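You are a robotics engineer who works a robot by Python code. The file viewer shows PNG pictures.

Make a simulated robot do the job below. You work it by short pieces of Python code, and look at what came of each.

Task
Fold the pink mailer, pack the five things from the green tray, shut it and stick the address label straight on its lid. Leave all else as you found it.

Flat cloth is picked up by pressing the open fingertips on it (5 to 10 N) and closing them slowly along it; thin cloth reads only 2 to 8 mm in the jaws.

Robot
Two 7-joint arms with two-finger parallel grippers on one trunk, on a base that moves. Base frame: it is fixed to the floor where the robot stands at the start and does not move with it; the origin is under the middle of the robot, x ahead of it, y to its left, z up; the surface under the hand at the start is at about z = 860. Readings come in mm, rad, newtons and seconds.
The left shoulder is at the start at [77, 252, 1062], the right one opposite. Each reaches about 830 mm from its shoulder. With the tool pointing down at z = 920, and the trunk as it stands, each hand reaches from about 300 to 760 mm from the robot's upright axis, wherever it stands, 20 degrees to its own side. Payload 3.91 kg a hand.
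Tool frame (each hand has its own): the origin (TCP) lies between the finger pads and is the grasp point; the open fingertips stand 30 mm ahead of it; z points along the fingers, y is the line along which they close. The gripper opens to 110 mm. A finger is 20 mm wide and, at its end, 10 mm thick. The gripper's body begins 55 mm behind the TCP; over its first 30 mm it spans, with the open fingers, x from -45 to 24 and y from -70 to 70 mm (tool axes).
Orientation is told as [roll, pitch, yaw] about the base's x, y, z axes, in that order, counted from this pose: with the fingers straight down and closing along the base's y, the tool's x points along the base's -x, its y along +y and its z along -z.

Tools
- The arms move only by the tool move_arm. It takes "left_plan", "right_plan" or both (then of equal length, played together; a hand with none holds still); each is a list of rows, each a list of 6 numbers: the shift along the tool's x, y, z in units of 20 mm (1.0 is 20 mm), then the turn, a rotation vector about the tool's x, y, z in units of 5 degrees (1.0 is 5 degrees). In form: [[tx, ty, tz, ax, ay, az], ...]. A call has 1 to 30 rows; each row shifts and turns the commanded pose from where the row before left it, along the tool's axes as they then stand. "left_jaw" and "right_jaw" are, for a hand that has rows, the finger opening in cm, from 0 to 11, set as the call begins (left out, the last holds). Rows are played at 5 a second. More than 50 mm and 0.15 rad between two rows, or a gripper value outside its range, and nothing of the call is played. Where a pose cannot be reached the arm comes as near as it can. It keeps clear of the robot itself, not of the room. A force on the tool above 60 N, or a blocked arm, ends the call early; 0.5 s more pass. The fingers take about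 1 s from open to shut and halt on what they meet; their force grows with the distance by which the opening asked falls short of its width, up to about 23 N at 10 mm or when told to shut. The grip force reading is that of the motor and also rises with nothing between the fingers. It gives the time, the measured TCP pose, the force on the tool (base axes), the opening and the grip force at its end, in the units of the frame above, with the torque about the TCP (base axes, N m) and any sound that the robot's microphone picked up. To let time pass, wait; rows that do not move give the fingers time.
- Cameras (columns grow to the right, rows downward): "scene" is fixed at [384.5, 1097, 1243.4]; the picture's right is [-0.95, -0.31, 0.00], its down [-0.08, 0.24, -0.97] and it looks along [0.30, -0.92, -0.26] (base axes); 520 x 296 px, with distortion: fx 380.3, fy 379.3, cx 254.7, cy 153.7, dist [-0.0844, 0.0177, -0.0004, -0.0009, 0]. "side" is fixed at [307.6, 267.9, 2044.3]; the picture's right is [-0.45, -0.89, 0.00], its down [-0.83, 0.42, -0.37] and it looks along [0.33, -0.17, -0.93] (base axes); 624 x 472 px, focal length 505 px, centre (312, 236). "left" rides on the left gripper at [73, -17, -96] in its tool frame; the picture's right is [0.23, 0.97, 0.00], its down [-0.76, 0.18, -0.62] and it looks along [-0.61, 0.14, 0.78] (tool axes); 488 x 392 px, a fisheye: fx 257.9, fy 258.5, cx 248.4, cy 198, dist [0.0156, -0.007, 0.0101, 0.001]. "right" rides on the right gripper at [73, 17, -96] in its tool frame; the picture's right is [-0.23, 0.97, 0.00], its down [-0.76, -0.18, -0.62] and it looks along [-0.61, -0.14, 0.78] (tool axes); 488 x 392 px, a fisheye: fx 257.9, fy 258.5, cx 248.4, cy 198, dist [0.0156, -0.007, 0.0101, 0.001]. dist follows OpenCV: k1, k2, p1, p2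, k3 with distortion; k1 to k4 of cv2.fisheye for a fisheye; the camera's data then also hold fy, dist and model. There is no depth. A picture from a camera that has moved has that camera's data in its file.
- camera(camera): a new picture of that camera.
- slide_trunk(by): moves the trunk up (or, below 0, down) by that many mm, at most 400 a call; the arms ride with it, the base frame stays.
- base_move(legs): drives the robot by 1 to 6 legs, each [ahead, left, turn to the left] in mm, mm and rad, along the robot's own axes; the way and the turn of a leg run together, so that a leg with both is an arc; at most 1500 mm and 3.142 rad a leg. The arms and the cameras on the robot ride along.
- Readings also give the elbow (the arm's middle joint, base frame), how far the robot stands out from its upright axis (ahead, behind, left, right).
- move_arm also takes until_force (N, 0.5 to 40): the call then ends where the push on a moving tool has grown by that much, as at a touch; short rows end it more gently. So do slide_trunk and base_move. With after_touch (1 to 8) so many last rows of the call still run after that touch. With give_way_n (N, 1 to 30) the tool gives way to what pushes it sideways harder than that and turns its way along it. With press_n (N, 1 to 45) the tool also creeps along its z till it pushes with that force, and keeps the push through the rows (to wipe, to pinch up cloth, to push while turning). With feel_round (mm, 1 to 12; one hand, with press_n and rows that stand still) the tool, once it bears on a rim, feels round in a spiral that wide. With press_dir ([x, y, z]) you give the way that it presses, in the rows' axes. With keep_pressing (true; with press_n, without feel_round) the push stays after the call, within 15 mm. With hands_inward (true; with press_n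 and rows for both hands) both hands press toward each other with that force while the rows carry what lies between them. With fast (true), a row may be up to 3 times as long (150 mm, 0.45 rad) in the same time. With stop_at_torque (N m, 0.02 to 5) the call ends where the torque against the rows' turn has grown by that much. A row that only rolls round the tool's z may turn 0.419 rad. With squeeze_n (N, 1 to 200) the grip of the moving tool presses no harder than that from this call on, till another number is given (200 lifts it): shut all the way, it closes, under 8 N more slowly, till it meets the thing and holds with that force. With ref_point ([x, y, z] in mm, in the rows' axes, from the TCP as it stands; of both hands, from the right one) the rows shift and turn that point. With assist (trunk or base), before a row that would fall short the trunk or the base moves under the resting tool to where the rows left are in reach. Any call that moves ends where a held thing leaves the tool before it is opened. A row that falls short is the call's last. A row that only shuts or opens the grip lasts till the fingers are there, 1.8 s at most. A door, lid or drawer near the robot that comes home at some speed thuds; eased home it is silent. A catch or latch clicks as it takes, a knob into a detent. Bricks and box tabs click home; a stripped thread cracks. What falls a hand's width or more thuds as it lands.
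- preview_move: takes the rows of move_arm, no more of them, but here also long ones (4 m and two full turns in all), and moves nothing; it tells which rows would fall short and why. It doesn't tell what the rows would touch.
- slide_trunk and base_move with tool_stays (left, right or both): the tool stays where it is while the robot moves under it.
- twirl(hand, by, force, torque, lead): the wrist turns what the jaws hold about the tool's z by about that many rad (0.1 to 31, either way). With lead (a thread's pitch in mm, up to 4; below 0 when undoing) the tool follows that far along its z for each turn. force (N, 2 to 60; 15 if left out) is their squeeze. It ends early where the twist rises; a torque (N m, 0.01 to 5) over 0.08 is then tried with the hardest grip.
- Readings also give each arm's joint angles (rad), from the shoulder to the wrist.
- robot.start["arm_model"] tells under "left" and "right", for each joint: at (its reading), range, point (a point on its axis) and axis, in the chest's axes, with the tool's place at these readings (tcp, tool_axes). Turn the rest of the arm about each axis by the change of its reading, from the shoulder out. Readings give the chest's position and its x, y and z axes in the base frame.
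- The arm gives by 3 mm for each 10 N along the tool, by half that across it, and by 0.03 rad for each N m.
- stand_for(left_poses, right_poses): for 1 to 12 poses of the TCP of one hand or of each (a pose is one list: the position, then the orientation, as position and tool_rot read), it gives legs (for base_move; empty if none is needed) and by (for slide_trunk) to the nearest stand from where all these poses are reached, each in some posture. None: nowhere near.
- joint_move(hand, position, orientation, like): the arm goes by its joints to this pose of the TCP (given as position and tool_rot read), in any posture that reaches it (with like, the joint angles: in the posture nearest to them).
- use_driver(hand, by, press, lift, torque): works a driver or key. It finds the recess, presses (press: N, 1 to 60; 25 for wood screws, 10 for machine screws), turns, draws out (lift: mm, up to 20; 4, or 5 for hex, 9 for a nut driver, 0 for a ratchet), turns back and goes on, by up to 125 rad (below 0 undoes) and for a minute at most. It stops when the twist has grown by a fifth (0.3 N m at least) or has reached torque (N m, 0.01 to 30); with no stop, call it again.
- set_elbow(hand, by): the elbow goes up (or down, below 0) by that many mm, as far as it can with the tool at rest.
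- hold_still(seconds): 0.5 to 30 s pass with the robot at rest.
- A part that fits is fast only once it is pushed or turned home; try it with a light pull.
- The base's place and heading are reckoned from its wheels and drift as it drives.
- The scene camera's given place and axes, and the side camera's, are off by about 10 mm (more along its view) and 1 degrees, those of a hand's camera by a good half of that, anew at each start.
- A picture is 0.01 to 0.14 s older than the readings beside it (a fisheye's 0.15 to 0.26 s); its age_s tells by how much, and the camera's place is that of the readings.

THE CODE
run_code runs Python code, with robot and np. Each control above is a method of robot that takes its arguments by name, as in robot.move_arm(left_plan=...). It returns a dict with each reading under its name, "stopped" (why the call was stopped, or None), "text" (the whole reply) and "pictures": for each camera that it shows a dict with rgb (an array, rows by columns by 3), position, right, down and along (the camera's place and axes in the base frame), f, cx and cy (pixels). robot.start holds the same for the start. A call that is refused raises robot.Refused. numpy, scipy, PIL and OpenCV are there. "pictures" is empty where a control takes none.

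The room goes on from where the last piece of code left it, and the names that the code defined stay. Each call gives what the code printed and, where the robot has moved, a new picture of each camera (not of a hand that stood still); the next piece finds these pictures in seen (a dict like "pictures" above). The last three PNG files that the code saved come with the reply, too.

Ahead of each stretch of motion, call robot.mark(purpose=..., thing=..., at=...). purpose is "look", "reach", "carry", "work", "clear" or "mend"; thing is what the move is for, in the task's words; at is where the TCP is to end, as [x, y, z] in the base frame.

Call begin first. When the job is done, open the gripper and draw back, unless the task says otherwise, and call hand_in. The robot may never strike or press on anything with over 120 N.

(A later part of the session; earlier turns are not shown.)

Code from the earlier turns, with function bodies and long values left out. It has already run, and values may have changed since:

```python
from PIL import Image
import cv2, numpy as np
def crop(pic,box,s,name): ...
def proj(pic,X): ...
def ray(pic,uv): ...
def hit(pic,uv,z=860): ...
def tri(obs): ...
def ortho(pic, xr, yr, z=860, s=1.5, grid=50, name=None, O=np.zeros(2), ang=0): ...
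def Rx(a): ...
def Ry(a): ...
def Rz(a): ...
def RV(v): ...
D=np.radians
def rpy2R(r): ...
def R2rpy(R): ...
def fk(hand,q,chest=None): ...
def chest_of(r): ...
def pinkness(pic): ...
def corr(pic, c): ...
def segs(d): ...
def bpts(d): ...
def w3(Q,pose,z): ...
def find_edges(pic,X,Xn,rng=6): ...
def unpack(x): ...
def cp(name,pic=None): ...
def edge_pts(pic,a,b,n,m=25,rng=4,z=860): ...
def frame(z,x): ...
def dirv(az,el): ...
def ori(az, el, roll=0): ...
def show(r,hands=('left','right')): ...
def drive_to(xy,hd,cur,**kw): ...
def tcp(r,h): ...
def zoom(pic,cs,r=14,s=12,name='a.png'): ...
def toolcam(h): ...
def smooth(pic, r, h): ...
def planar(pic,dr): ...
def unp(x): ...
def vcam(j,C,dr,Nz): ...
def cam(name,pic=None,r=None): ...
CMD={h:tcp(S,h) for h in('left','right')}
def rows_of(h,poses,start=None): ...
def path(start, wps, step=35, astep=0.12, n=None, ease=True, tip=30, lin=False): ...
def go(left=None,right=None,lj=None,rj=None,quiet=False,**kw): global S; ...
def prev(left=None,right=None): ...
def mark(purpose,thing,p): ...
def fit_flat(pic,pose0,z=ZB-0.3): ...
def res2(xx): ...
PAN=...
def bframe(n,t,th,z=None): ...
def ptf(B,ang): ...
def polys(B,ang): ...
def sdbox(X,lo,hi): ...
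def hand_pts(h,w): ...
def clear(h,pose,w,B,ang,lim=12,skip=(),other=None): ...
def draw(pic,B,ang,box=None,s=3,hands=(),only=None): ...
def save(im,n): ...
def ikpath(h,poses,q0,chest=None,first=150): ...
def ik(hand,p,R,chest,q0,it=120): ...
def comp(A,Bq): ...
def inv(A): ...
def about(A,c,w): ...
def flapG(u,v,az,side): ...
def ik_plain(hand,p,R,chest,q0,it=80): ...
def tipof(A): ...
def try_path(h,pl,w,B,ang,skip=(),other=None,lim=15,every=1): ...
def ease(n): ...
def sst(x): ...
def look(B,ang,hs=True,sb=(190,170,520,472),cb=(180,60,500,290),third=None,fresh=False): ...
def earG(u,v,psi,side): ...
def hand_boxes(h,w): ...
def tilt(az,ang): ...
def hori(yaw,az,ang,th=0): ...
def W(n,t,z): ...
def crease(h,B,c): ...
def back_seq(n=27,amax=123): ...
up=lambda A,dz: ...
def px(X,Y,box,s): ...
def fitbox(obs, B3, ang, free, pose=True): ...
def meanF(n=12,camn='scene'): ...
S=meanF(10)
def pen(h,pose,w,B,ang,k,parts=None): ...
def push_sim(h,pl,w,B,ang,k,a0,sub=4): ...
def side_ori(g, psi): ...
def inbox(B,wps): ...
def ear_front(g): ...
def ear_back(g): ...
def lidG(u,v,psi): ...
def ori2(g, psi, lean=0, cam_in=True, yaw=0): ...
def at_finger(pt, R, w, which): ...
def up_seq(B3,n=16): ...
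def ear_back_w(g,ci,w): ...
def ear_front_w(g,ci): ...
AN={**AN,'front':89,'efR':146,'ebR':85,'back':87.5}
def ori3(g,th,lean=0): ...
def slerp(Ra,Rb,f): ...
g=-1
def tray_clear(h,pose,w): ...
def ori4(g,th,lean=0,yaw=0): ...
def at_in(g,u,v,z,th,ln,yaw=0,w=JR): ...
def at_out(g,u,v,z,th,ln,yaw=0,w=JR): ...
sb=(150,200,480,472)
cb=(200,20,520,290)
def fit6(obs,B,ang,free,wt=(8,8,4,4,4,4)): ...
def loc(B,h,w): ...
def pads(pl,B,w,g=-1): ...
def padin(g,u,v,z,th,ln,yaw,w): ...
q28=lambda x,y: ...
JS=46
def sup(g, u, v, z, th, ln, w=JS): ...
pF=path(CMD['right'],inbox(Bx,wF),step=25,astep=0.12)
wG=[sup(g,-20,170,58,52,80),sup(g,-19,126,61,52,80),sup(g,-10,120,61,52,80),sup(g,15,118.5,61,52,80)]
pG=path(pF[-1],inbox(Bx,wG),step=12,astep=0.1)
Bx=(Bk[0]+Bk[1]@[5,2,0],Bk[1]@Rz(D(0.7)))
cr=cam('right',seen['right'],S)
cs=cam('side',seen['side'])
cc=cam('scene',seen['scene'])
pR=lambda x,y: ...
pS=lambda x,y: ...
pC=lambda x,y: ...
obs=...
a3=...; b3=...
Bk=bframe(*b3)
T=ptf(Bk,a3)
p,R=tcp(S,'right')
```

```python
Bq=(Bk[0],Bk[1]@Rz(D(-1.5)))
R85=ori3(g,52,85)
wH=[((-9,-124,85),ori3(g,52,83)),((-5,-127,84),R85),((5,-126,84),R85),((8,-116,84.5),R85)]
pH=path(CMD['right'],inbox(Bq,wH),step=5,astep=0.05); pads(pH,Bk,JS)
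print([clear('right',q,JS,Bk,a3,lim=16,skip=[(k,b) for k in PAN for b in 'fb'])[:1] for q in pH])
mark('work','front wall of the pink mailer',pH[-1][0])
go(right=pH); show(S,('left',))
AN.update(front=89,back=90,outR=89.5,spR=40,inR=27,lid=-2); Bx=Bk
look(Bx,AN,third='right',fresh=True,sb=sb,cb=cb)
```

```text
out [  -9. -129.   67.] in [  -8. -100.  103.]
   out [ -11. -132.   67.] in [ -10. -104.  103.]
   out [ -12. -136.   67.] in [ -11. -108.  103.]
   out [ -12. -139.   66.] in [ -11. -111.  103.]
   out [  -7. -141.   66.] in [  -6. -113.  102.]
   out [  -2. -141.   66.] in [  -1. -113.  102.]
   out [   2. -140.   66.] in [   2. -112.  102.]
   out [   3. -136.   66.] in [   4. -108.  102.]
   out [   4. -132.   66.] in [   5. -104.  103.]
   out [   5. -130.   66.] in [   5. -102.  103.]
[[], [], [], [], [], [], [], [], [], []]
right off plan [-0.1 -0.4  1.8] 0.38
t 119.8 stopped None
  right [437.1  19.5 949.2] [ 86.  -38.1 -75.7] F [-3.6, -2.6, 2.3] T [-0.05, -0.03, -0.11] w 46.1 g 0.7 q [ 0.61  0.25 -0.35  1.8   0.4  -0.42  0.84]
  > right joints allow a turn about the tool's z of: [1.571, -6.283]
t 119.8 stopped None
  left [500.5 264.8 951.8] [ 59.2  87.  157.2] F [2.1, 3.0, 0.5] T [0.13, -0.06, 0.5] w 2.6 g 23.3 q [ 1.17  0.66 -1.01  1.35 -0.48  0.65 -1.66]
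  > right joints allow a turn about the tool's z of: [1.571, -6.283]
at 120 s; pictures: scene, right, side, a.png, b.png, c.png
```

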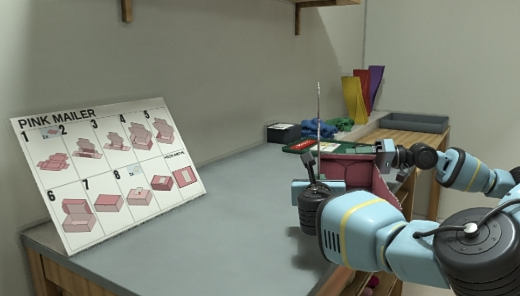

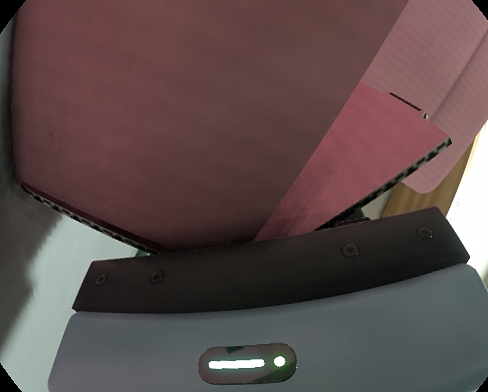

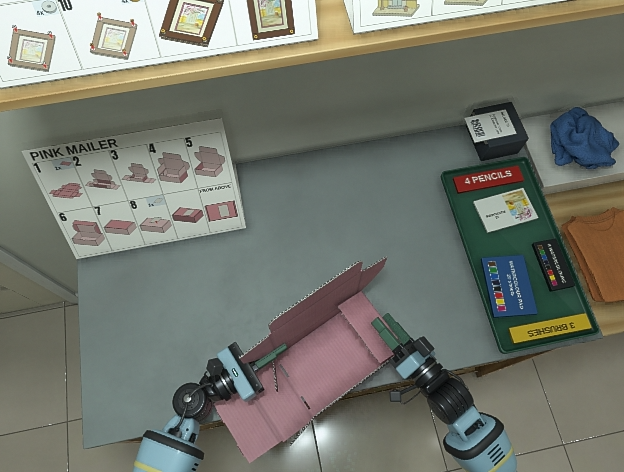

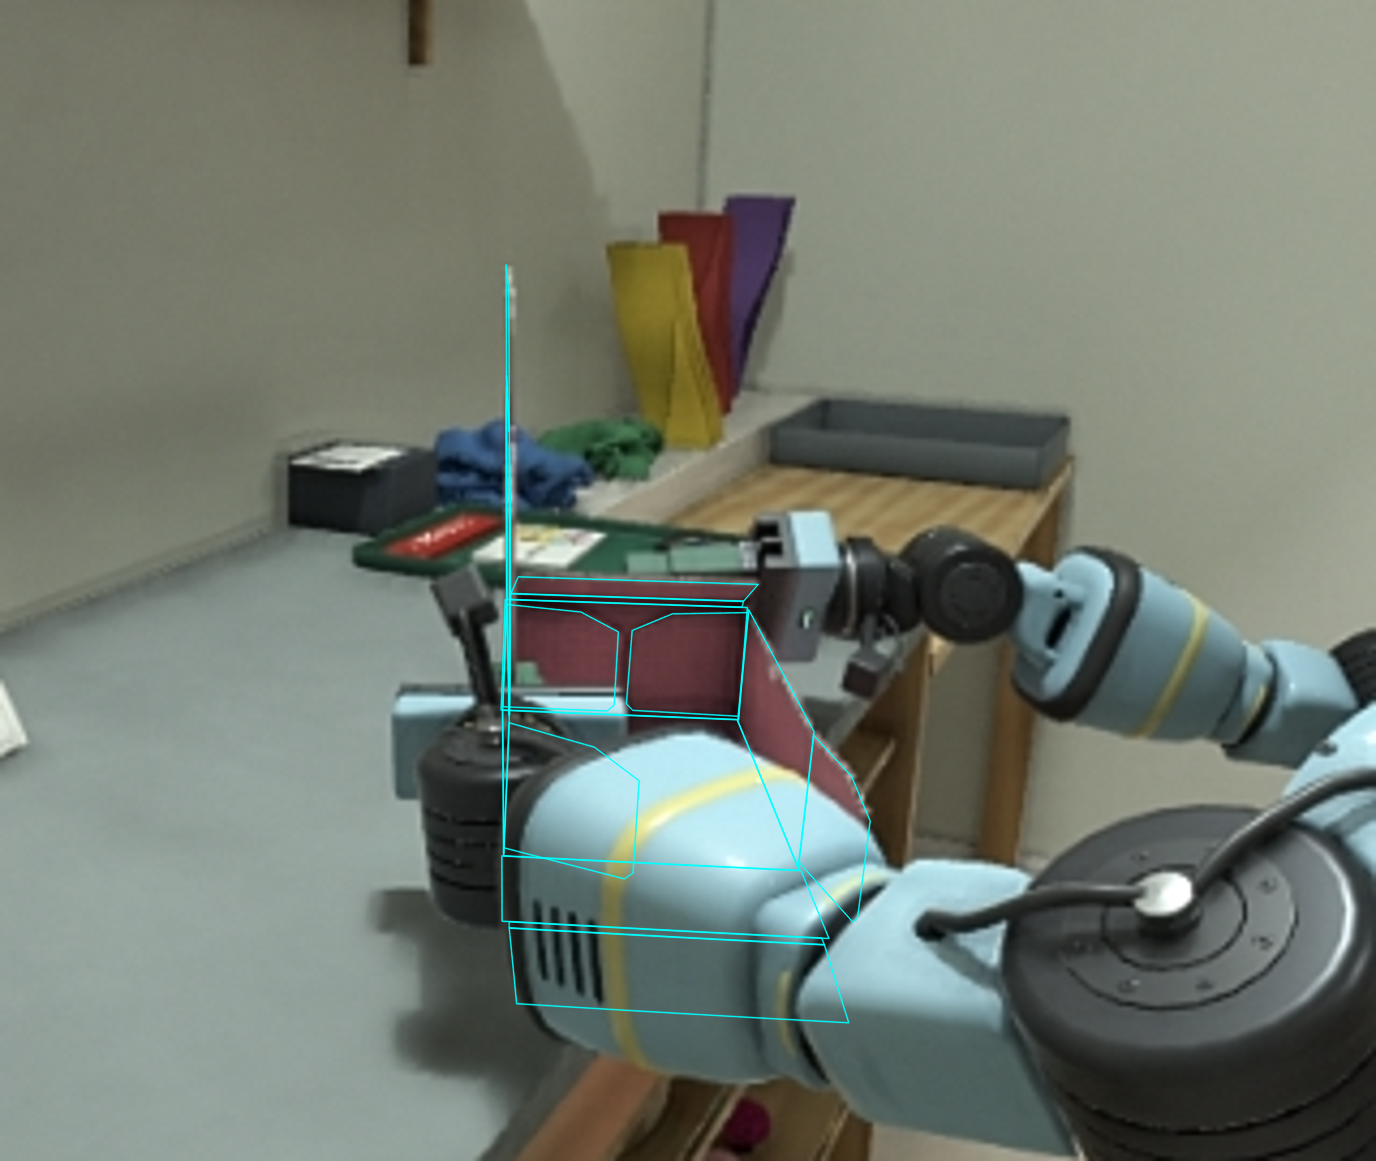

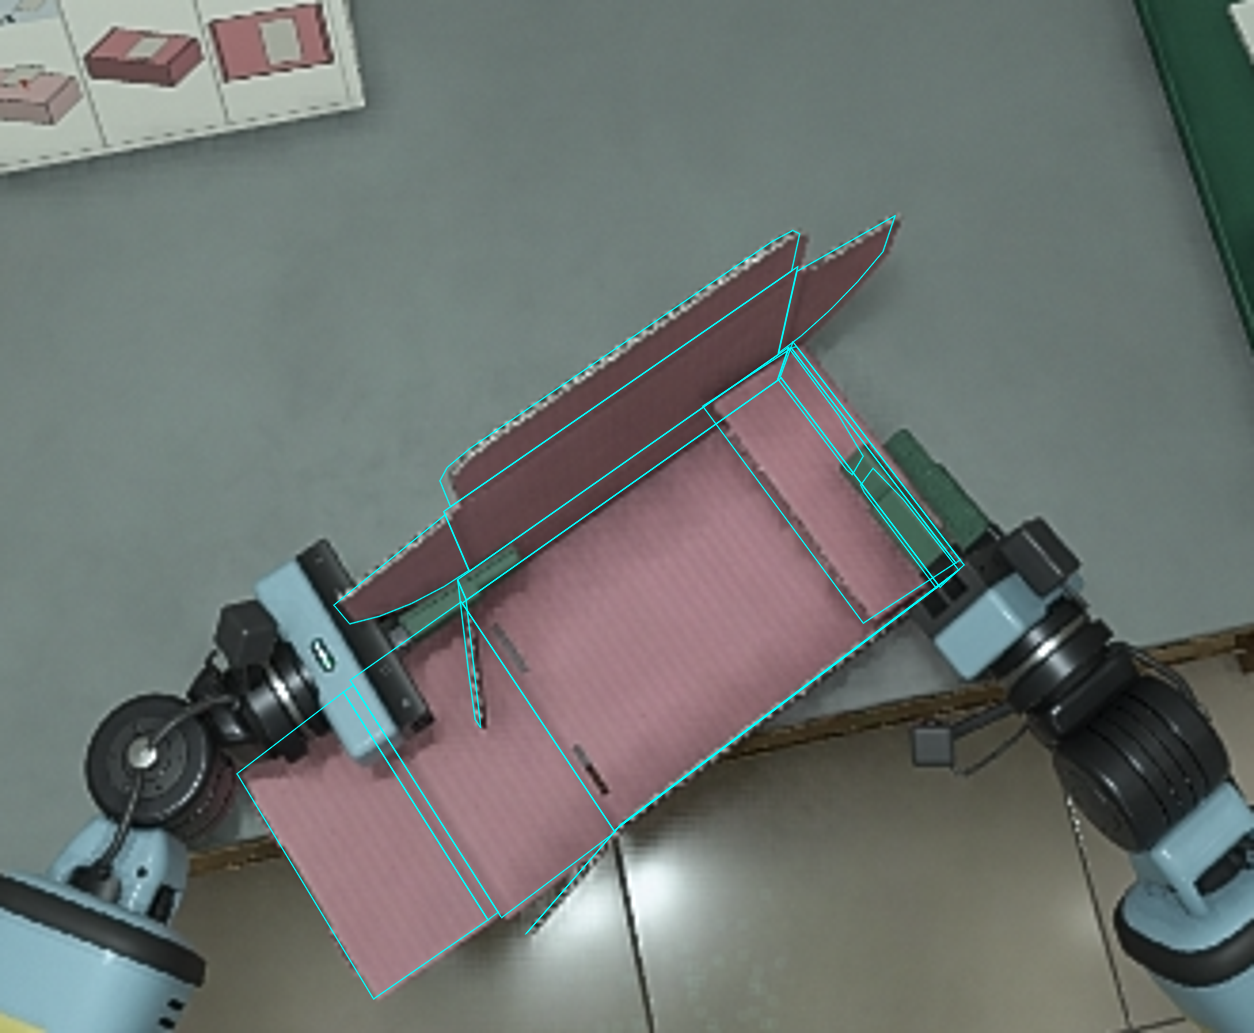

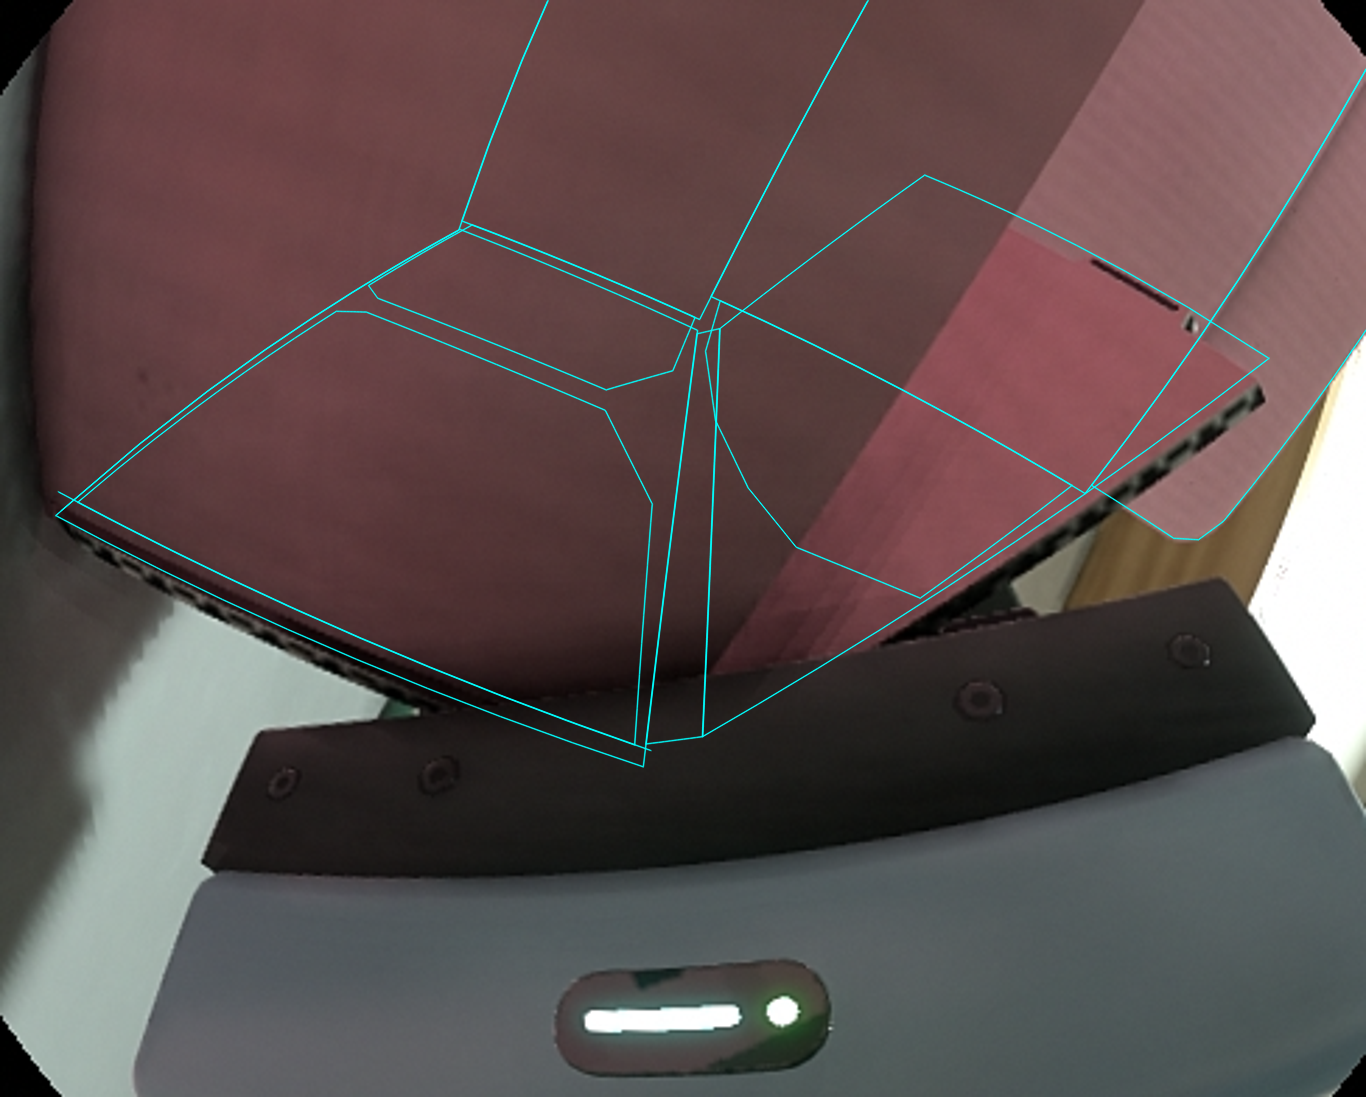

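```python
def gof(uf,left=None,right=None,**kw):
    r=go(left=left,right=right,until_force=uf,**kw)
    if not r['stopped']:
        for h,v in(('left',left),('right',right)):
            if v is not None: CMD[h]=v[-1]
    return r
Bq=(Bk[0],Bk[1]@Rz(D(-1.0)))
wI=[sup(g,3,121,62,40,72),sup(g,1,120,60,24,55),sup(g,0,119.5,50,9,38),sup(g,0,119.5,35,0.01,27)]
pI=path(CMD['right'],inbox(Bq,wI),step=10,astep=0.11); pads(pI,Bk,JS)
try_path('right',pI,JS,Bk,lambda i:{**AN,'spR':40+30*i/len(pI),'inR':27+45*i/len(pI)},lim=15,skip=(('inR','f'),('outR','f'),('spR','f')))
r=prev(right=pI)
if 'every row' in r['text']:
    mark('work','right inner wall of the pink mailer',pI[-1][0])
    gof(12,right=pI); show(S,('left',))
    AN.update(spR=70,inR=70,back=89,lid=-1); Bx=Bq
    look(Bx,AN,third='right',fresh=True,sb=sb,cb=cb)
```

```text
out [   4. -130.   67.] in [   5. -101.  102.]
   out [   3. -129.   67.] in [  4. -98. 102.]
   out [   2. -128.   68.] in [  3. -95. 100.]
   out [   1. -127.   69.] in [  2. -92.  99.]
   out [   0. -126.   70.] in [  1. -90.  97.]
   out [  -1. -125.   70.] in [  1. -87.  95.]
   out [  -1. -124.   69.] in [  0. -84.  91.]
   out [  -1. -124.   68.] in [ -0. -82.  88.]
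   out [  -1. -123.   67.] in [ -0. -80.  84.]
   out [  -2. -122.   65.] in [ -1. -78.  79.]
   out [  -2. -121.   62.] in [ -1. -77.  73.]
   out [  -2. -121.   58.] in [ -1. -76.  67.]
   out [  -2. -120.   54.] in [ -1. -75.  60.]
   out [  -2. -120.   48.] in [ -1. -74.  51.]
   out [  -2. -120.   42.] in [ -1. -74.  43.]
   out [  -2. -119.   40.] in [ -1. -73.  40.]
0 [445. 140. 946.] [ 0.6  0.3 -0.4  1.8  0.4 -0.4  0.9] 0.0 0.69 [(0, 'efR', 'body'), (0, 'front', 'body'), (0, 'outR', 'body')]
1 [444. 141. 946.] [ 0.7  0.4 -0.4  1.8  0.4 -0.5  0.9] 0.0 0.7 [(1, 'front', 'body'), (1, 'outR', 'body'), (2, 'efR', 'body')]
2 [442. 143. 946.] [ 0.7  0.4 -0.5  1.8  0.5 -0.5  0.9] 0.0 0.69 [(3, 'outR', 'body'), (4, 'efR', 'body'), (4, 'efR', 'f-')]
3 [440. 144. 945.] [ 0.8  0.5 -0.6  1.8  0.5 -0.5  0.8] 0.0 0.69 [(3, 'efR', 'f-'), (5, 'outR', 'body'), (6, 'ebR', 'f-')]
4 [439. 145. 945.] [ 0.9  0.5 -0.6  1.8  0.6 -0.6  0.8] 0.0 0.68 [(3, 'efR', 'f-'), (7, 'ebR', 'f-'), (7, 'efR', 'F-')]
5 [437. 147. 943.] [ 0.9  0.6 -0.7  1.8  0.6 -0.7  0.8] 0.0 0.68 [(2, 'efR', 'f-'), (7, 'efR', 'F-'), (8, 'ebR', 'f-')]
6 [436. 148. 941.] [ 1.   0.6 -0.7  1.8  0.7 -0.8  0.8] 0.0 0.69 [(2, 'efR', 'f-'), (7, 'efR', 'F-'), (9, 'ebR', 'f-')]
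7 [435. 150. 939.] [ 1.   0.6 -0.8  1.8  0.7 -0.8  0.7] 0.0 0.7 [(2, 'efR', 'f-'), (7, 'efR', 'F-'), (9, 'ebR', 'f-')]
8 [435. 151. 937.] [ 1.1  0.6 -0.8  1.8  0.8 -0.9  0.7] 0.0 0.71 [(2, 'efR', 'f-'), (7, 'efR', 'F-'), (9, 'ebR', 'f-')]
9 [434. 152. 933.] [ 1.2  0.6 -0.9  1.8  0.8 -1.   0.7] 0.0 0.73 [(2, 'efR', 'f-'), (6, 'efR', 'F-'), (8, 'ebR', 'f-')]
10 [433. 153. 929.] [ 1.2  0.6 -0.9  1.8  0.8 -1.1  0.7] 0.0 0.75 [(1, 'efR', 'f-'), (5, 'efR', 'F-'), (6, 'ebR', 'f-')]
11 [433. 154. 924.] [ 1.3  0.6 -1.   1.7  0.8 -1.1  0.6] 0.0 0.78 [(2, 'efR', 'f-'), (4, 'ebR', 'f-'), (4, 'efR', 'F-')]
12 [432. 154. 918.] [ 1.4  0.6 -1.1  1.7  0.9 -1.2  0.6] 0.0 0.82 [(1, 'efR', 'f-'), (3, 'ebR', 'f-'), (3, 'efR', 'F-')]
13 [432. 155. 911.] [ 1.5  0.5 -1.2  1.6  0.9 -1.2  0.6] 0.0 0.76 [(1, 'efR', 'f-'), (2, 'ebR', 'f-'), (2, 'efR', 'F-')]
14 [432. 155. 904.] [ 1.5  0.5 -1.2  1.6  0.9 -1.3  0.7] 0.0 0.73 [(1, 'ebR', 'f-'), (1, 'efR', 'F-'), (1, 'efR', 'f-')]
15 [432. 155. 901.] [ 1.6  0.5 -1.3  1.6  1.  -1.3  0.7] 0.0 0.73 [(0, 'efR', 'F-'), (1, 'ebR', 'f-'), (1, 'efR', 'f-')]
every row is in reach
right off plan [-0.8 -0.3  2.2] 0.39
t 123.6 stopped None
  right [442.4  42.2 929.8] [ -0.2 -26.7   8.6] F [-0.3, -3.0, 3.8] T [-0.08, -0.06, -0.1] w 46.9 g 1.9 q [ 1.35  0.4  -0.97  1.58  0.77 -1.46  0.51]
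  > right joints allow a turn about the tool's z of: [3.142, -3.84]
t 123.6 stopped None
  left [499.5 263.9 950.6] [ 61.2  86.7 158.4] F [1.1, 2.0, 0.7] T [0.18, 0.03, 0.01] w 2.9 g 22.9 q [ 1.17  0.66 -1.01  1.34 -0.48  0.67 -1.66]
  > right joints allow a turn about the tool's z of: [3.142, -3.84]
at 124 s; pictures: scene, right, side, a.png, b.png, c.png
```

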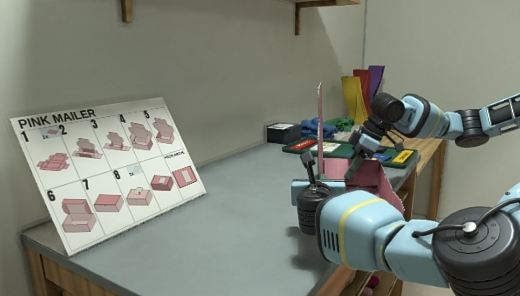

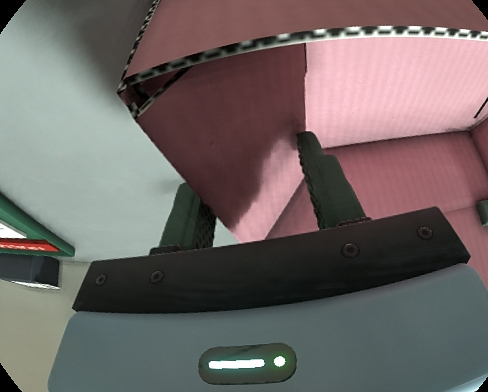

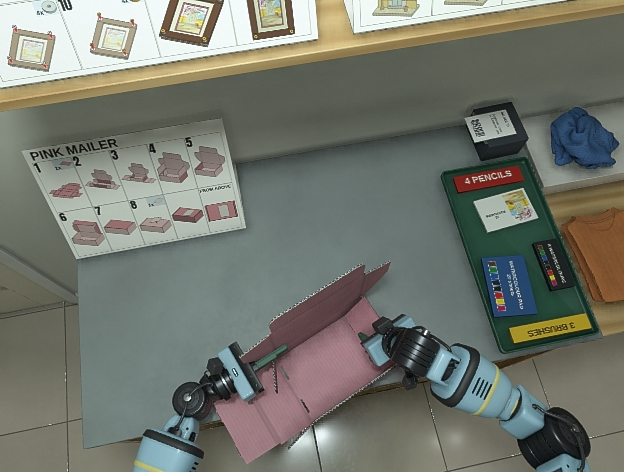

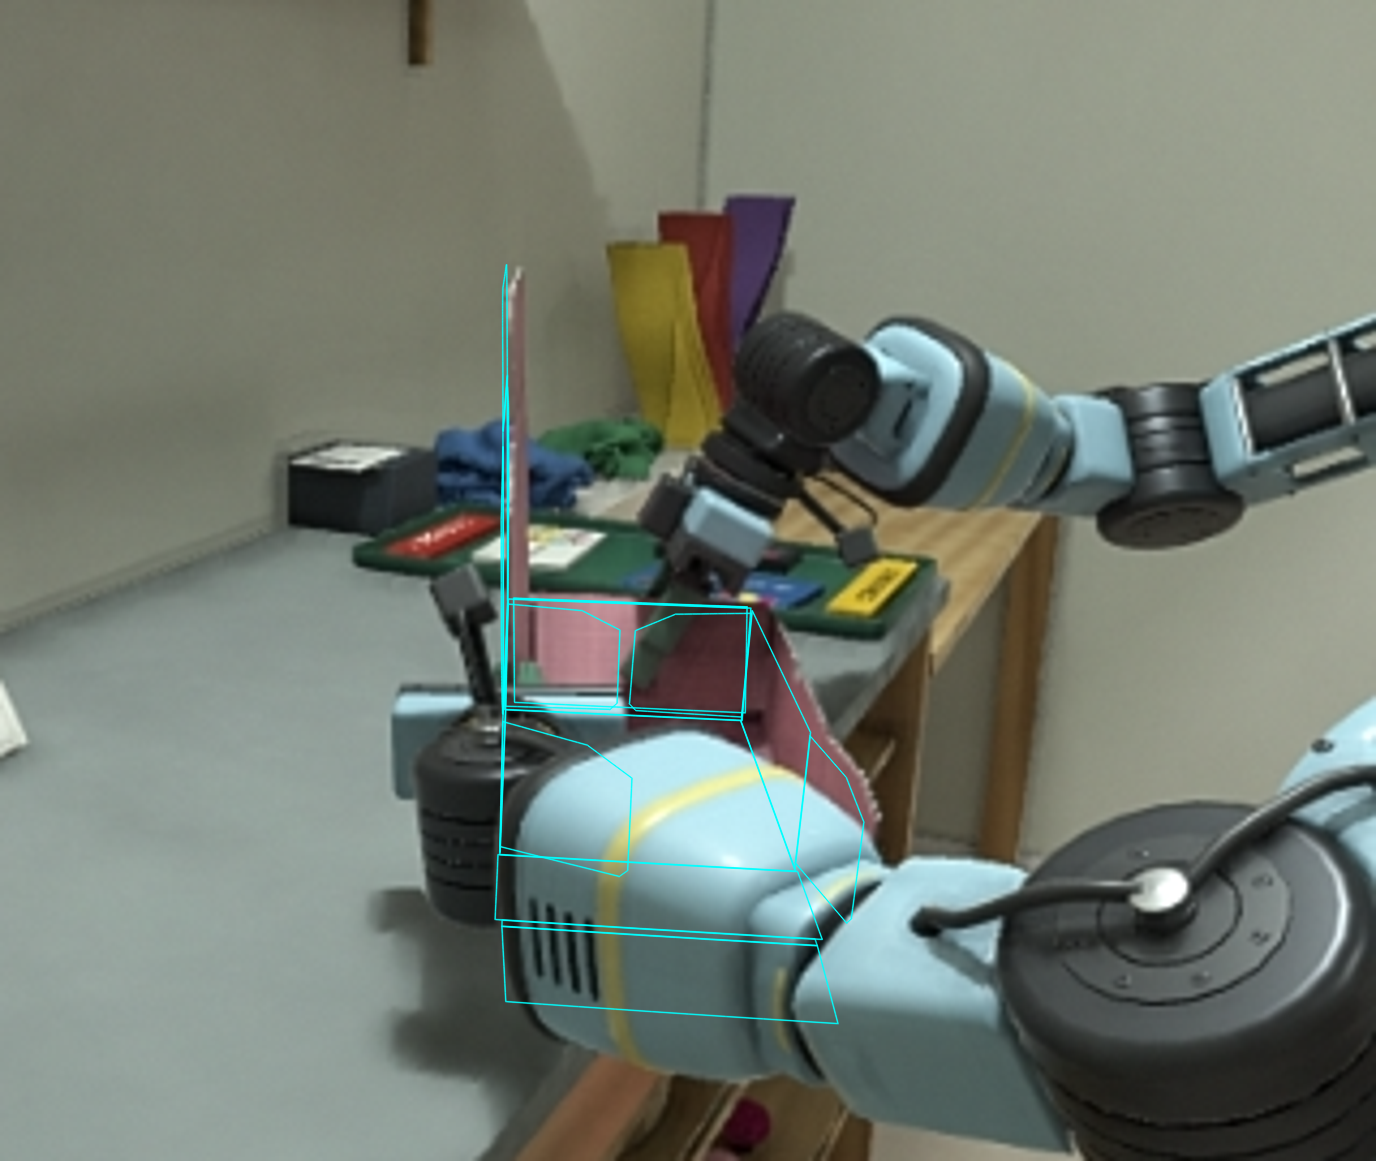

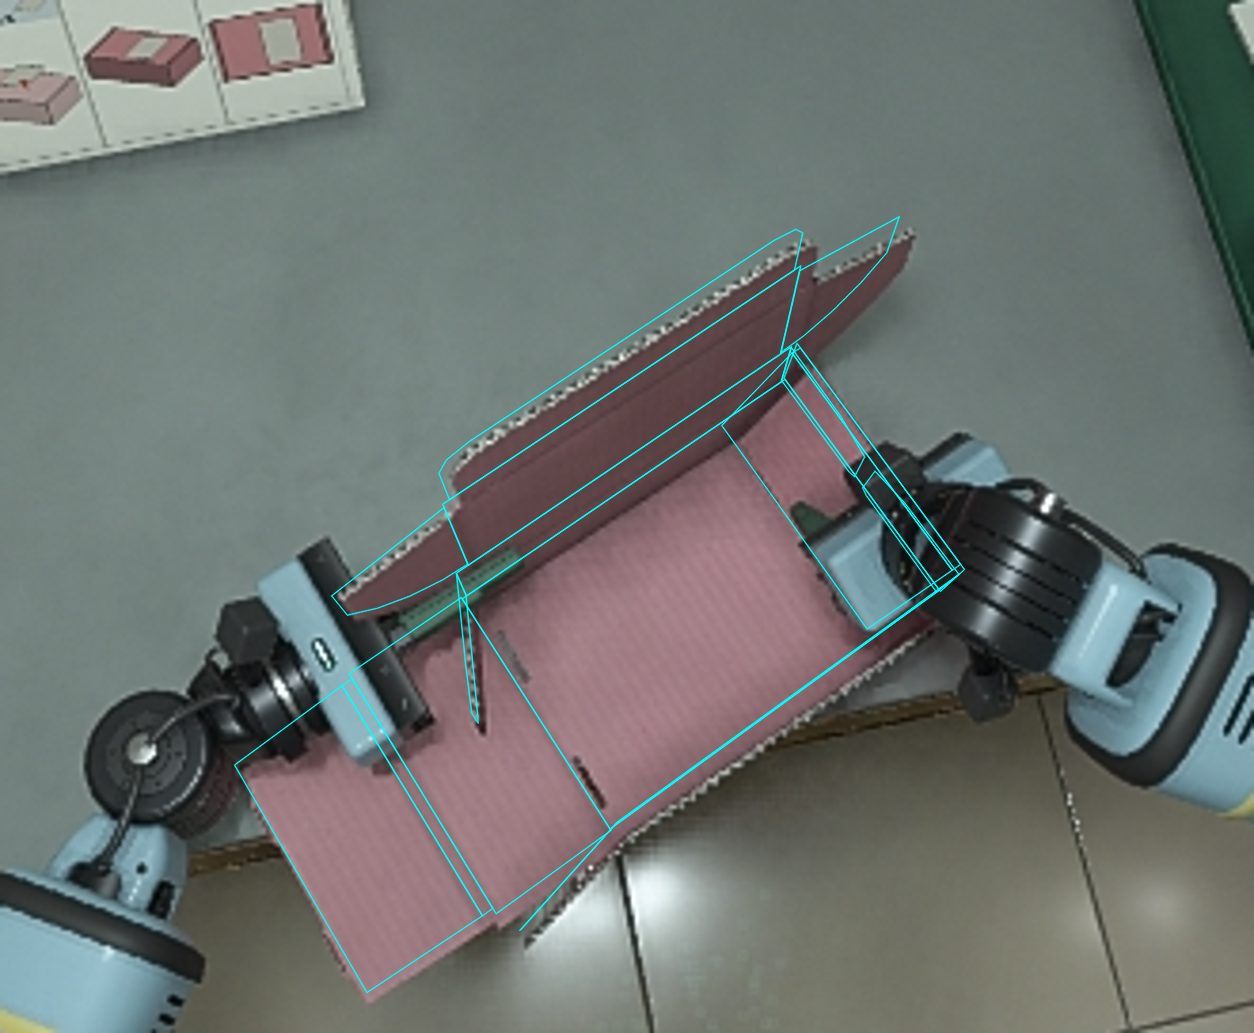

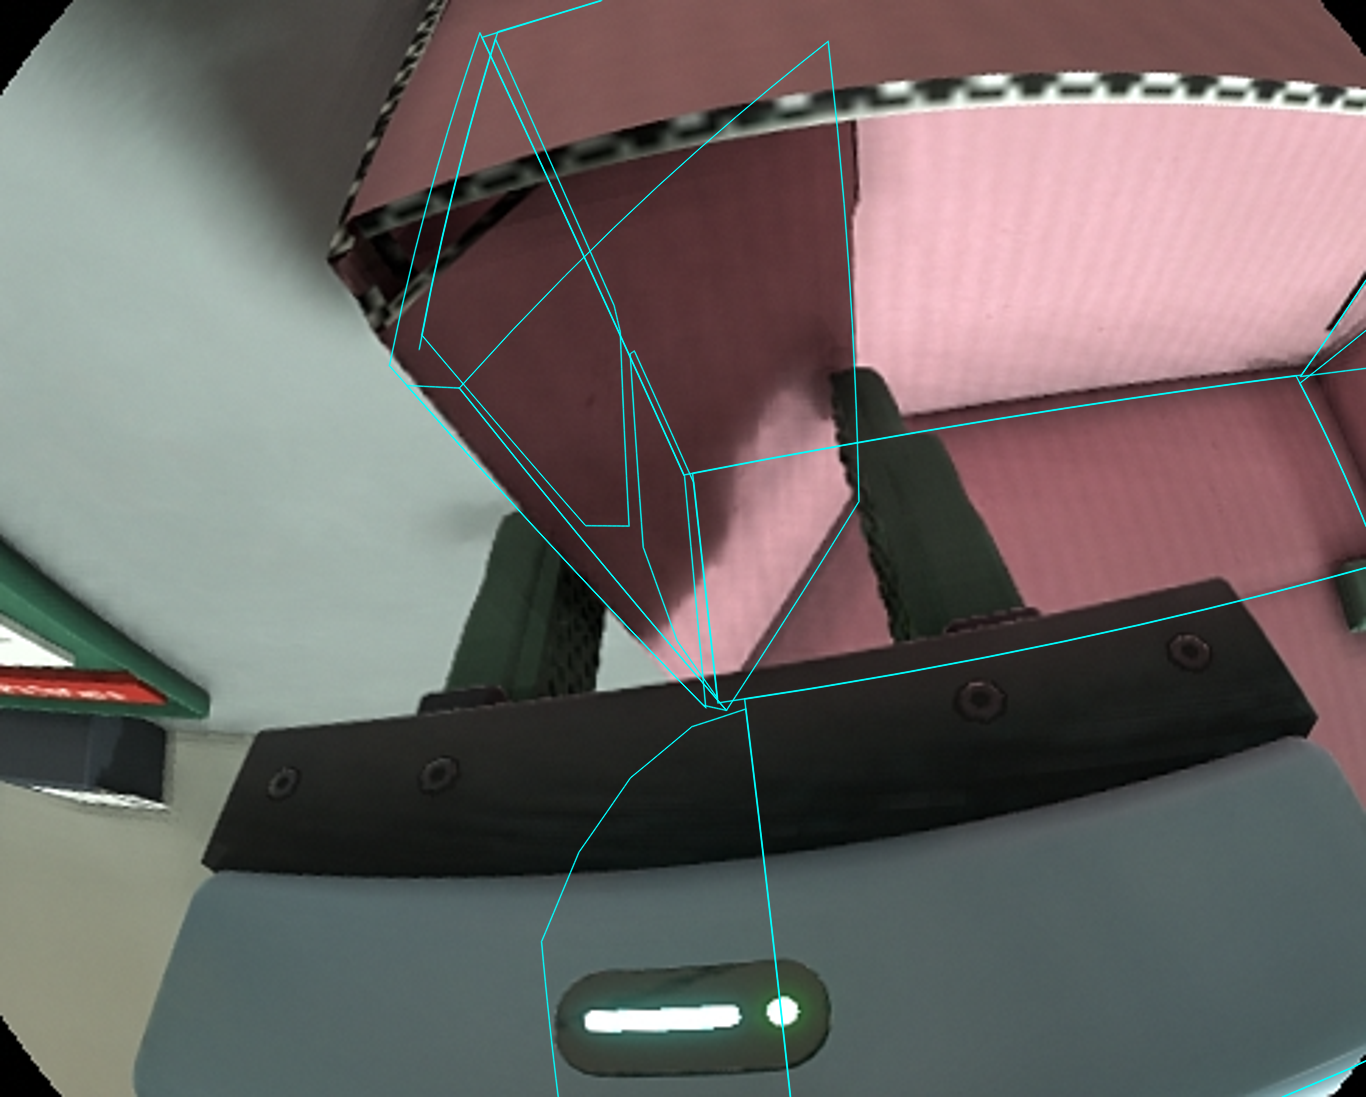

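```python
cr=cam('right',seen['right'],S); cs=cam('side',seen['side']); cc=cam('scene',seen['scene'])
obs=[(cr,'outR',(-80,-199.5),q28(337,252)),(cr,'inR',(-76.5,-206.5),q28(380,318)),(cr,'front',(-157.5,-117.5),q28(354,226)),(cr,'bot',(78,116),q28(1310,372)),
 (cs,'outL',(-80,199.5),px(502,928,sb,3.8)),(cs,'inL',(-73.5,281.5),px(370,1001,sb,3.8)),(cs,'bot',(-41,114.3),px(590,783,sb,3.8)),(cs,'bot',(41,114.3),px(514,657,sb,3.8)),(cs,'lid',(311.5,-109.5),px(816,280,sb,3.8)),(cs,'lid',(311.5,109.5),px(457,510,sb,3.8)),(cs,'front',(-157.5,117.5),px(615,856,sb,3.8)),(cs,'inR',(73.5,-281.5),px(735,436,sb,3.8)),
 (cc,'front',(-157.5,-117.5),px(775,612,cb,4.3))]
b3,a3=fitbox(obs,np.array([384,240,21.5]),{**AN,'front':86,'back':87,'spR':65,'inR':70},['outR','spR','inR','front','back','lid'])
Bk=bframe(*b3); loc(Bk,'right',46.9)
print((Bk[1].T@tcp(S,'right')[1]).round(2)); print('F R',(np.array(S['right_contact_force'])@Bk[1]).round(1),'F L',(np.array(S['left_contact_force'])@Bk[1]).round(1))
save(draw(cr,Bk,a3,None,2.8),'a.png')
im=seen['right']['rgb'][40:160,100:220].astype(float); Image.fromarray(np.clip(255*(im/255)**0.55,0,255).astype('uint8')).resize((1200,1200),Image.LANCZOS).save('b.png')
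save(draw(cs,Bk,a3,(195,245,435,470),6),'c.png')
```

```text
box [383.2 239.8  21.4] {'outR': 90.3, 'spR': 30.0, 'inR': 106.9, 'front': 88.1, 'back': 87.5, 'lid': -0.2} res [0.2, 0.4, -0.2, -0.2, -0.0, -0.0, -2.8, -4.3, -0.8, -0.2, -0.5, 0.6, -0.4, -0.7, 0.0, 0.5, -0.1, 0.2, -1.5, 0.5, 2.3, -3.8, 0.3, 1.2, 0.5, -0.0]
right tip [ 13.3 -96.9  41.7] pads [  13.8 -120.3   41.8] [ 12.8 -73.4  41.6] z [ 0.45  0.01 -0.89]
[[-0.89 -0.02  0.45]
 [-0.02  1.    0.01]
 [-0.45 -0.   -0.89]]
F R [-0.7 -2.9  3.8] F L [1.3 1.8 0.7]
at 124 s; pictures: a.png, b.png, c.png
```

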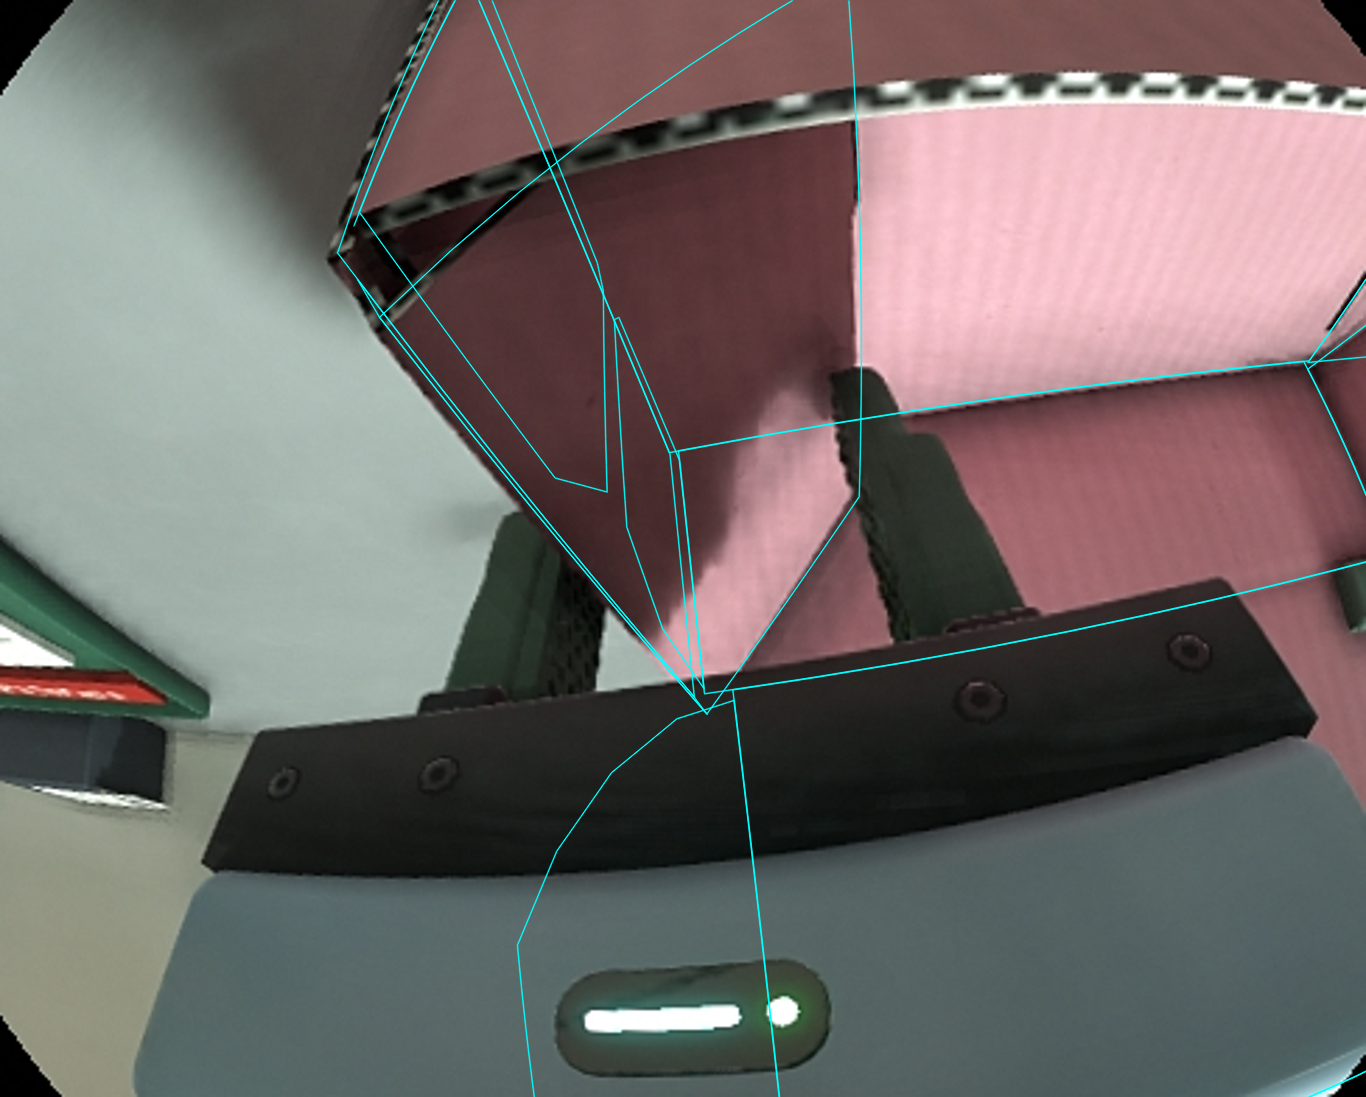

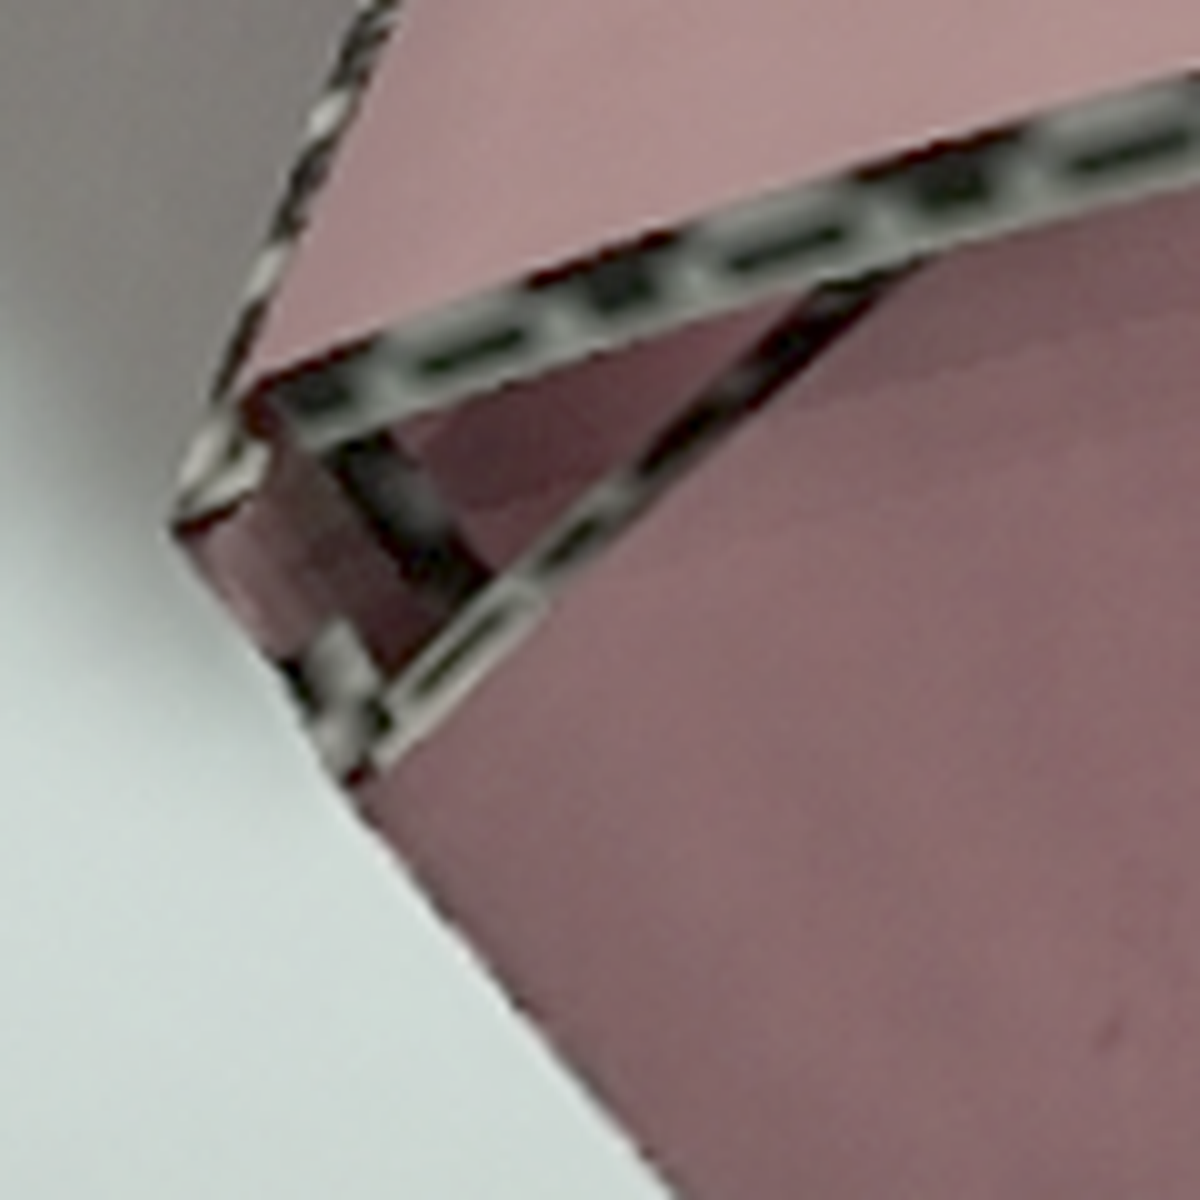

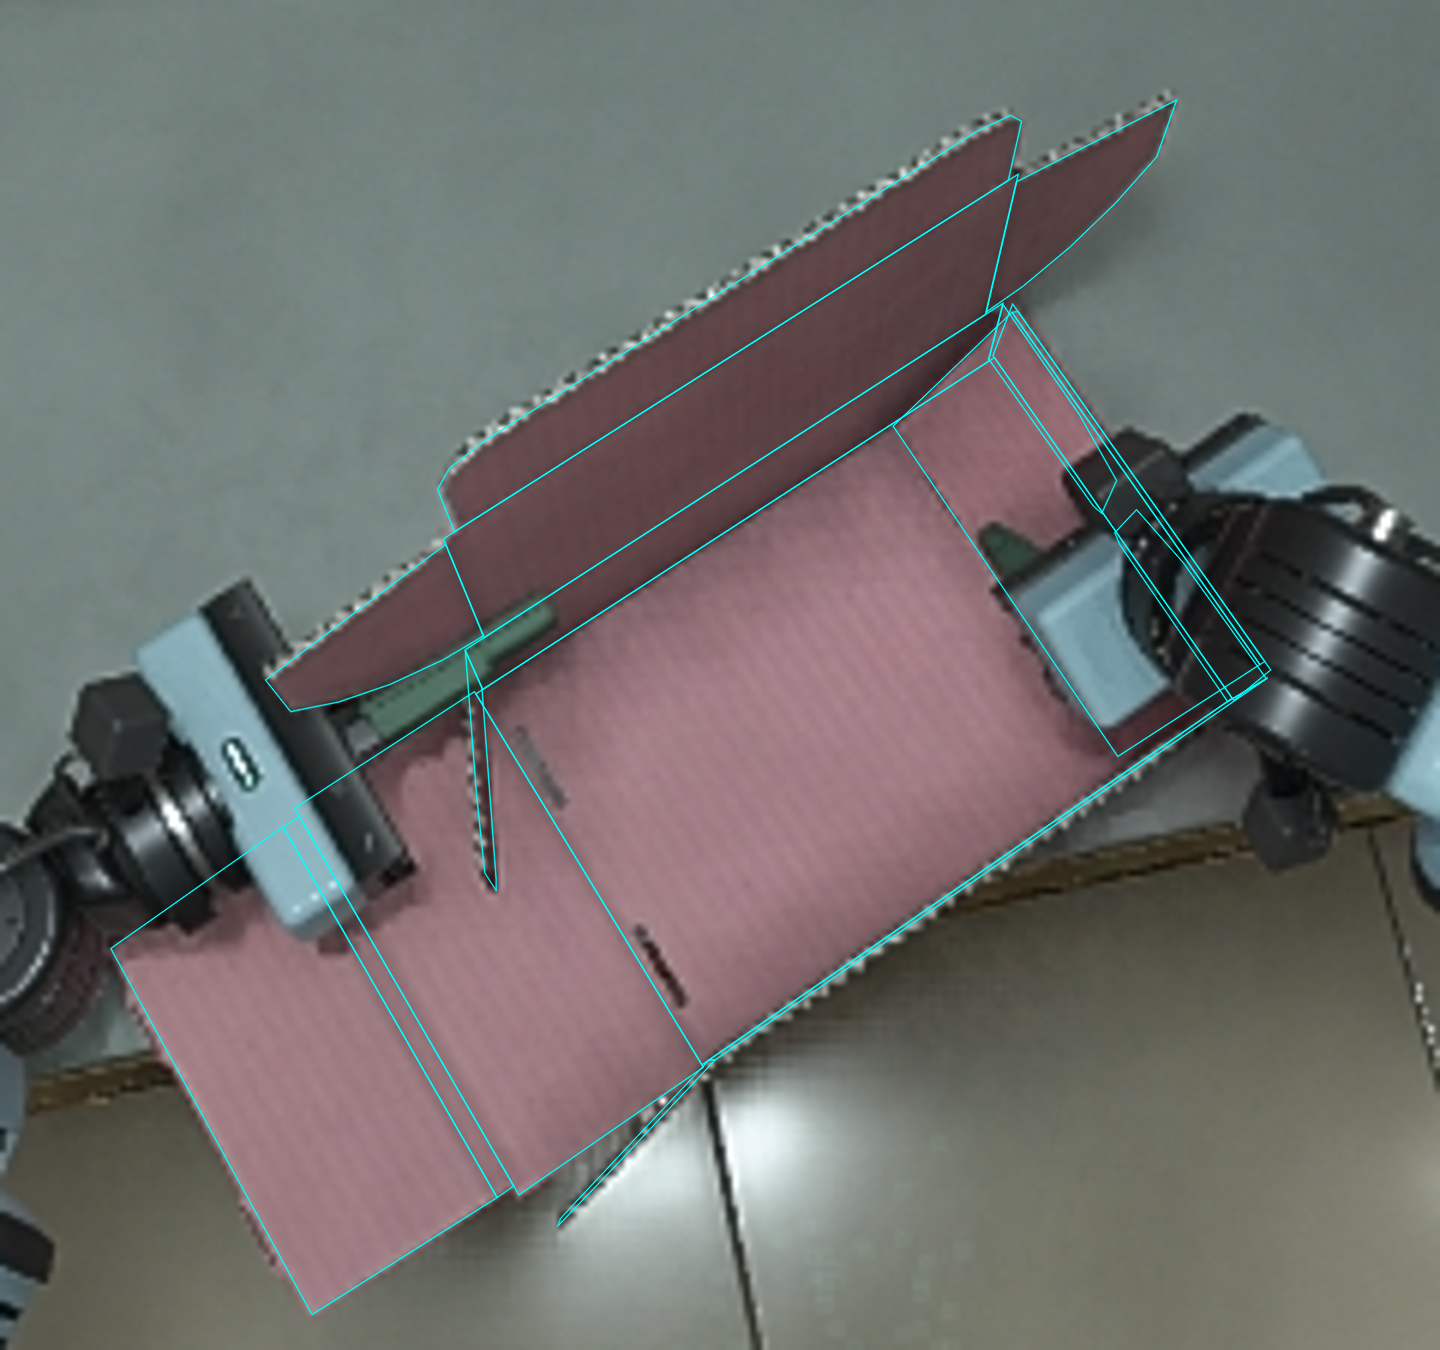

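```python
Bx=Bk; AN.update(front=88,back=87.5,outR=90,lid=0)
Rs=ori3(g,0,27)
pJ=path(CMD['right'],inbox(Bx,[((13,-116,23),Rs)]),n=6,ease=False); pJ+=[pJ[-1]]*3
mark('work','right inner wall of the pink mailer',pJ[-1][0])
go(right=pJ,rj=0,squeeze_n=6); show(S,('left',))
AN.update(spR=80,inR=100)
look(Bx,AN,third='right',fresh=True,sb=sb,cb=cb)
```

```text
right off plan [-0.1  1.5  3. ] 0.53
t 126.1 stopped None
  right [444.6  24.8 914. ] [  0.6 -27.    7.1] F [0.8, 5.3, 0.3] T [0.16, 0.0, -0.02] w 22.5 g 4.6 q [ 1.32  0.43 -0.96  1.56  0.77 -1.41  0.49]
  > right joints allow a turn about the tool's z of: [3.316, -3.84]
t 126.1 stopped None
  left [498.9 260.8 951.3] [ 69.2  87.  166.3] F [-0.3, -5.0, 0.5] T [-0.17, -0.04, 0.13] w 2.9 g 23.0 q [ 1.17  0.65 -1.    1.34 -0.48  0.66 -1.66]
  > right joints allow a turn about the tool's z of: [3.316, -3.84]
at 127 s; pictures: scene, right, left, side, a.png, b.png, c.png
```

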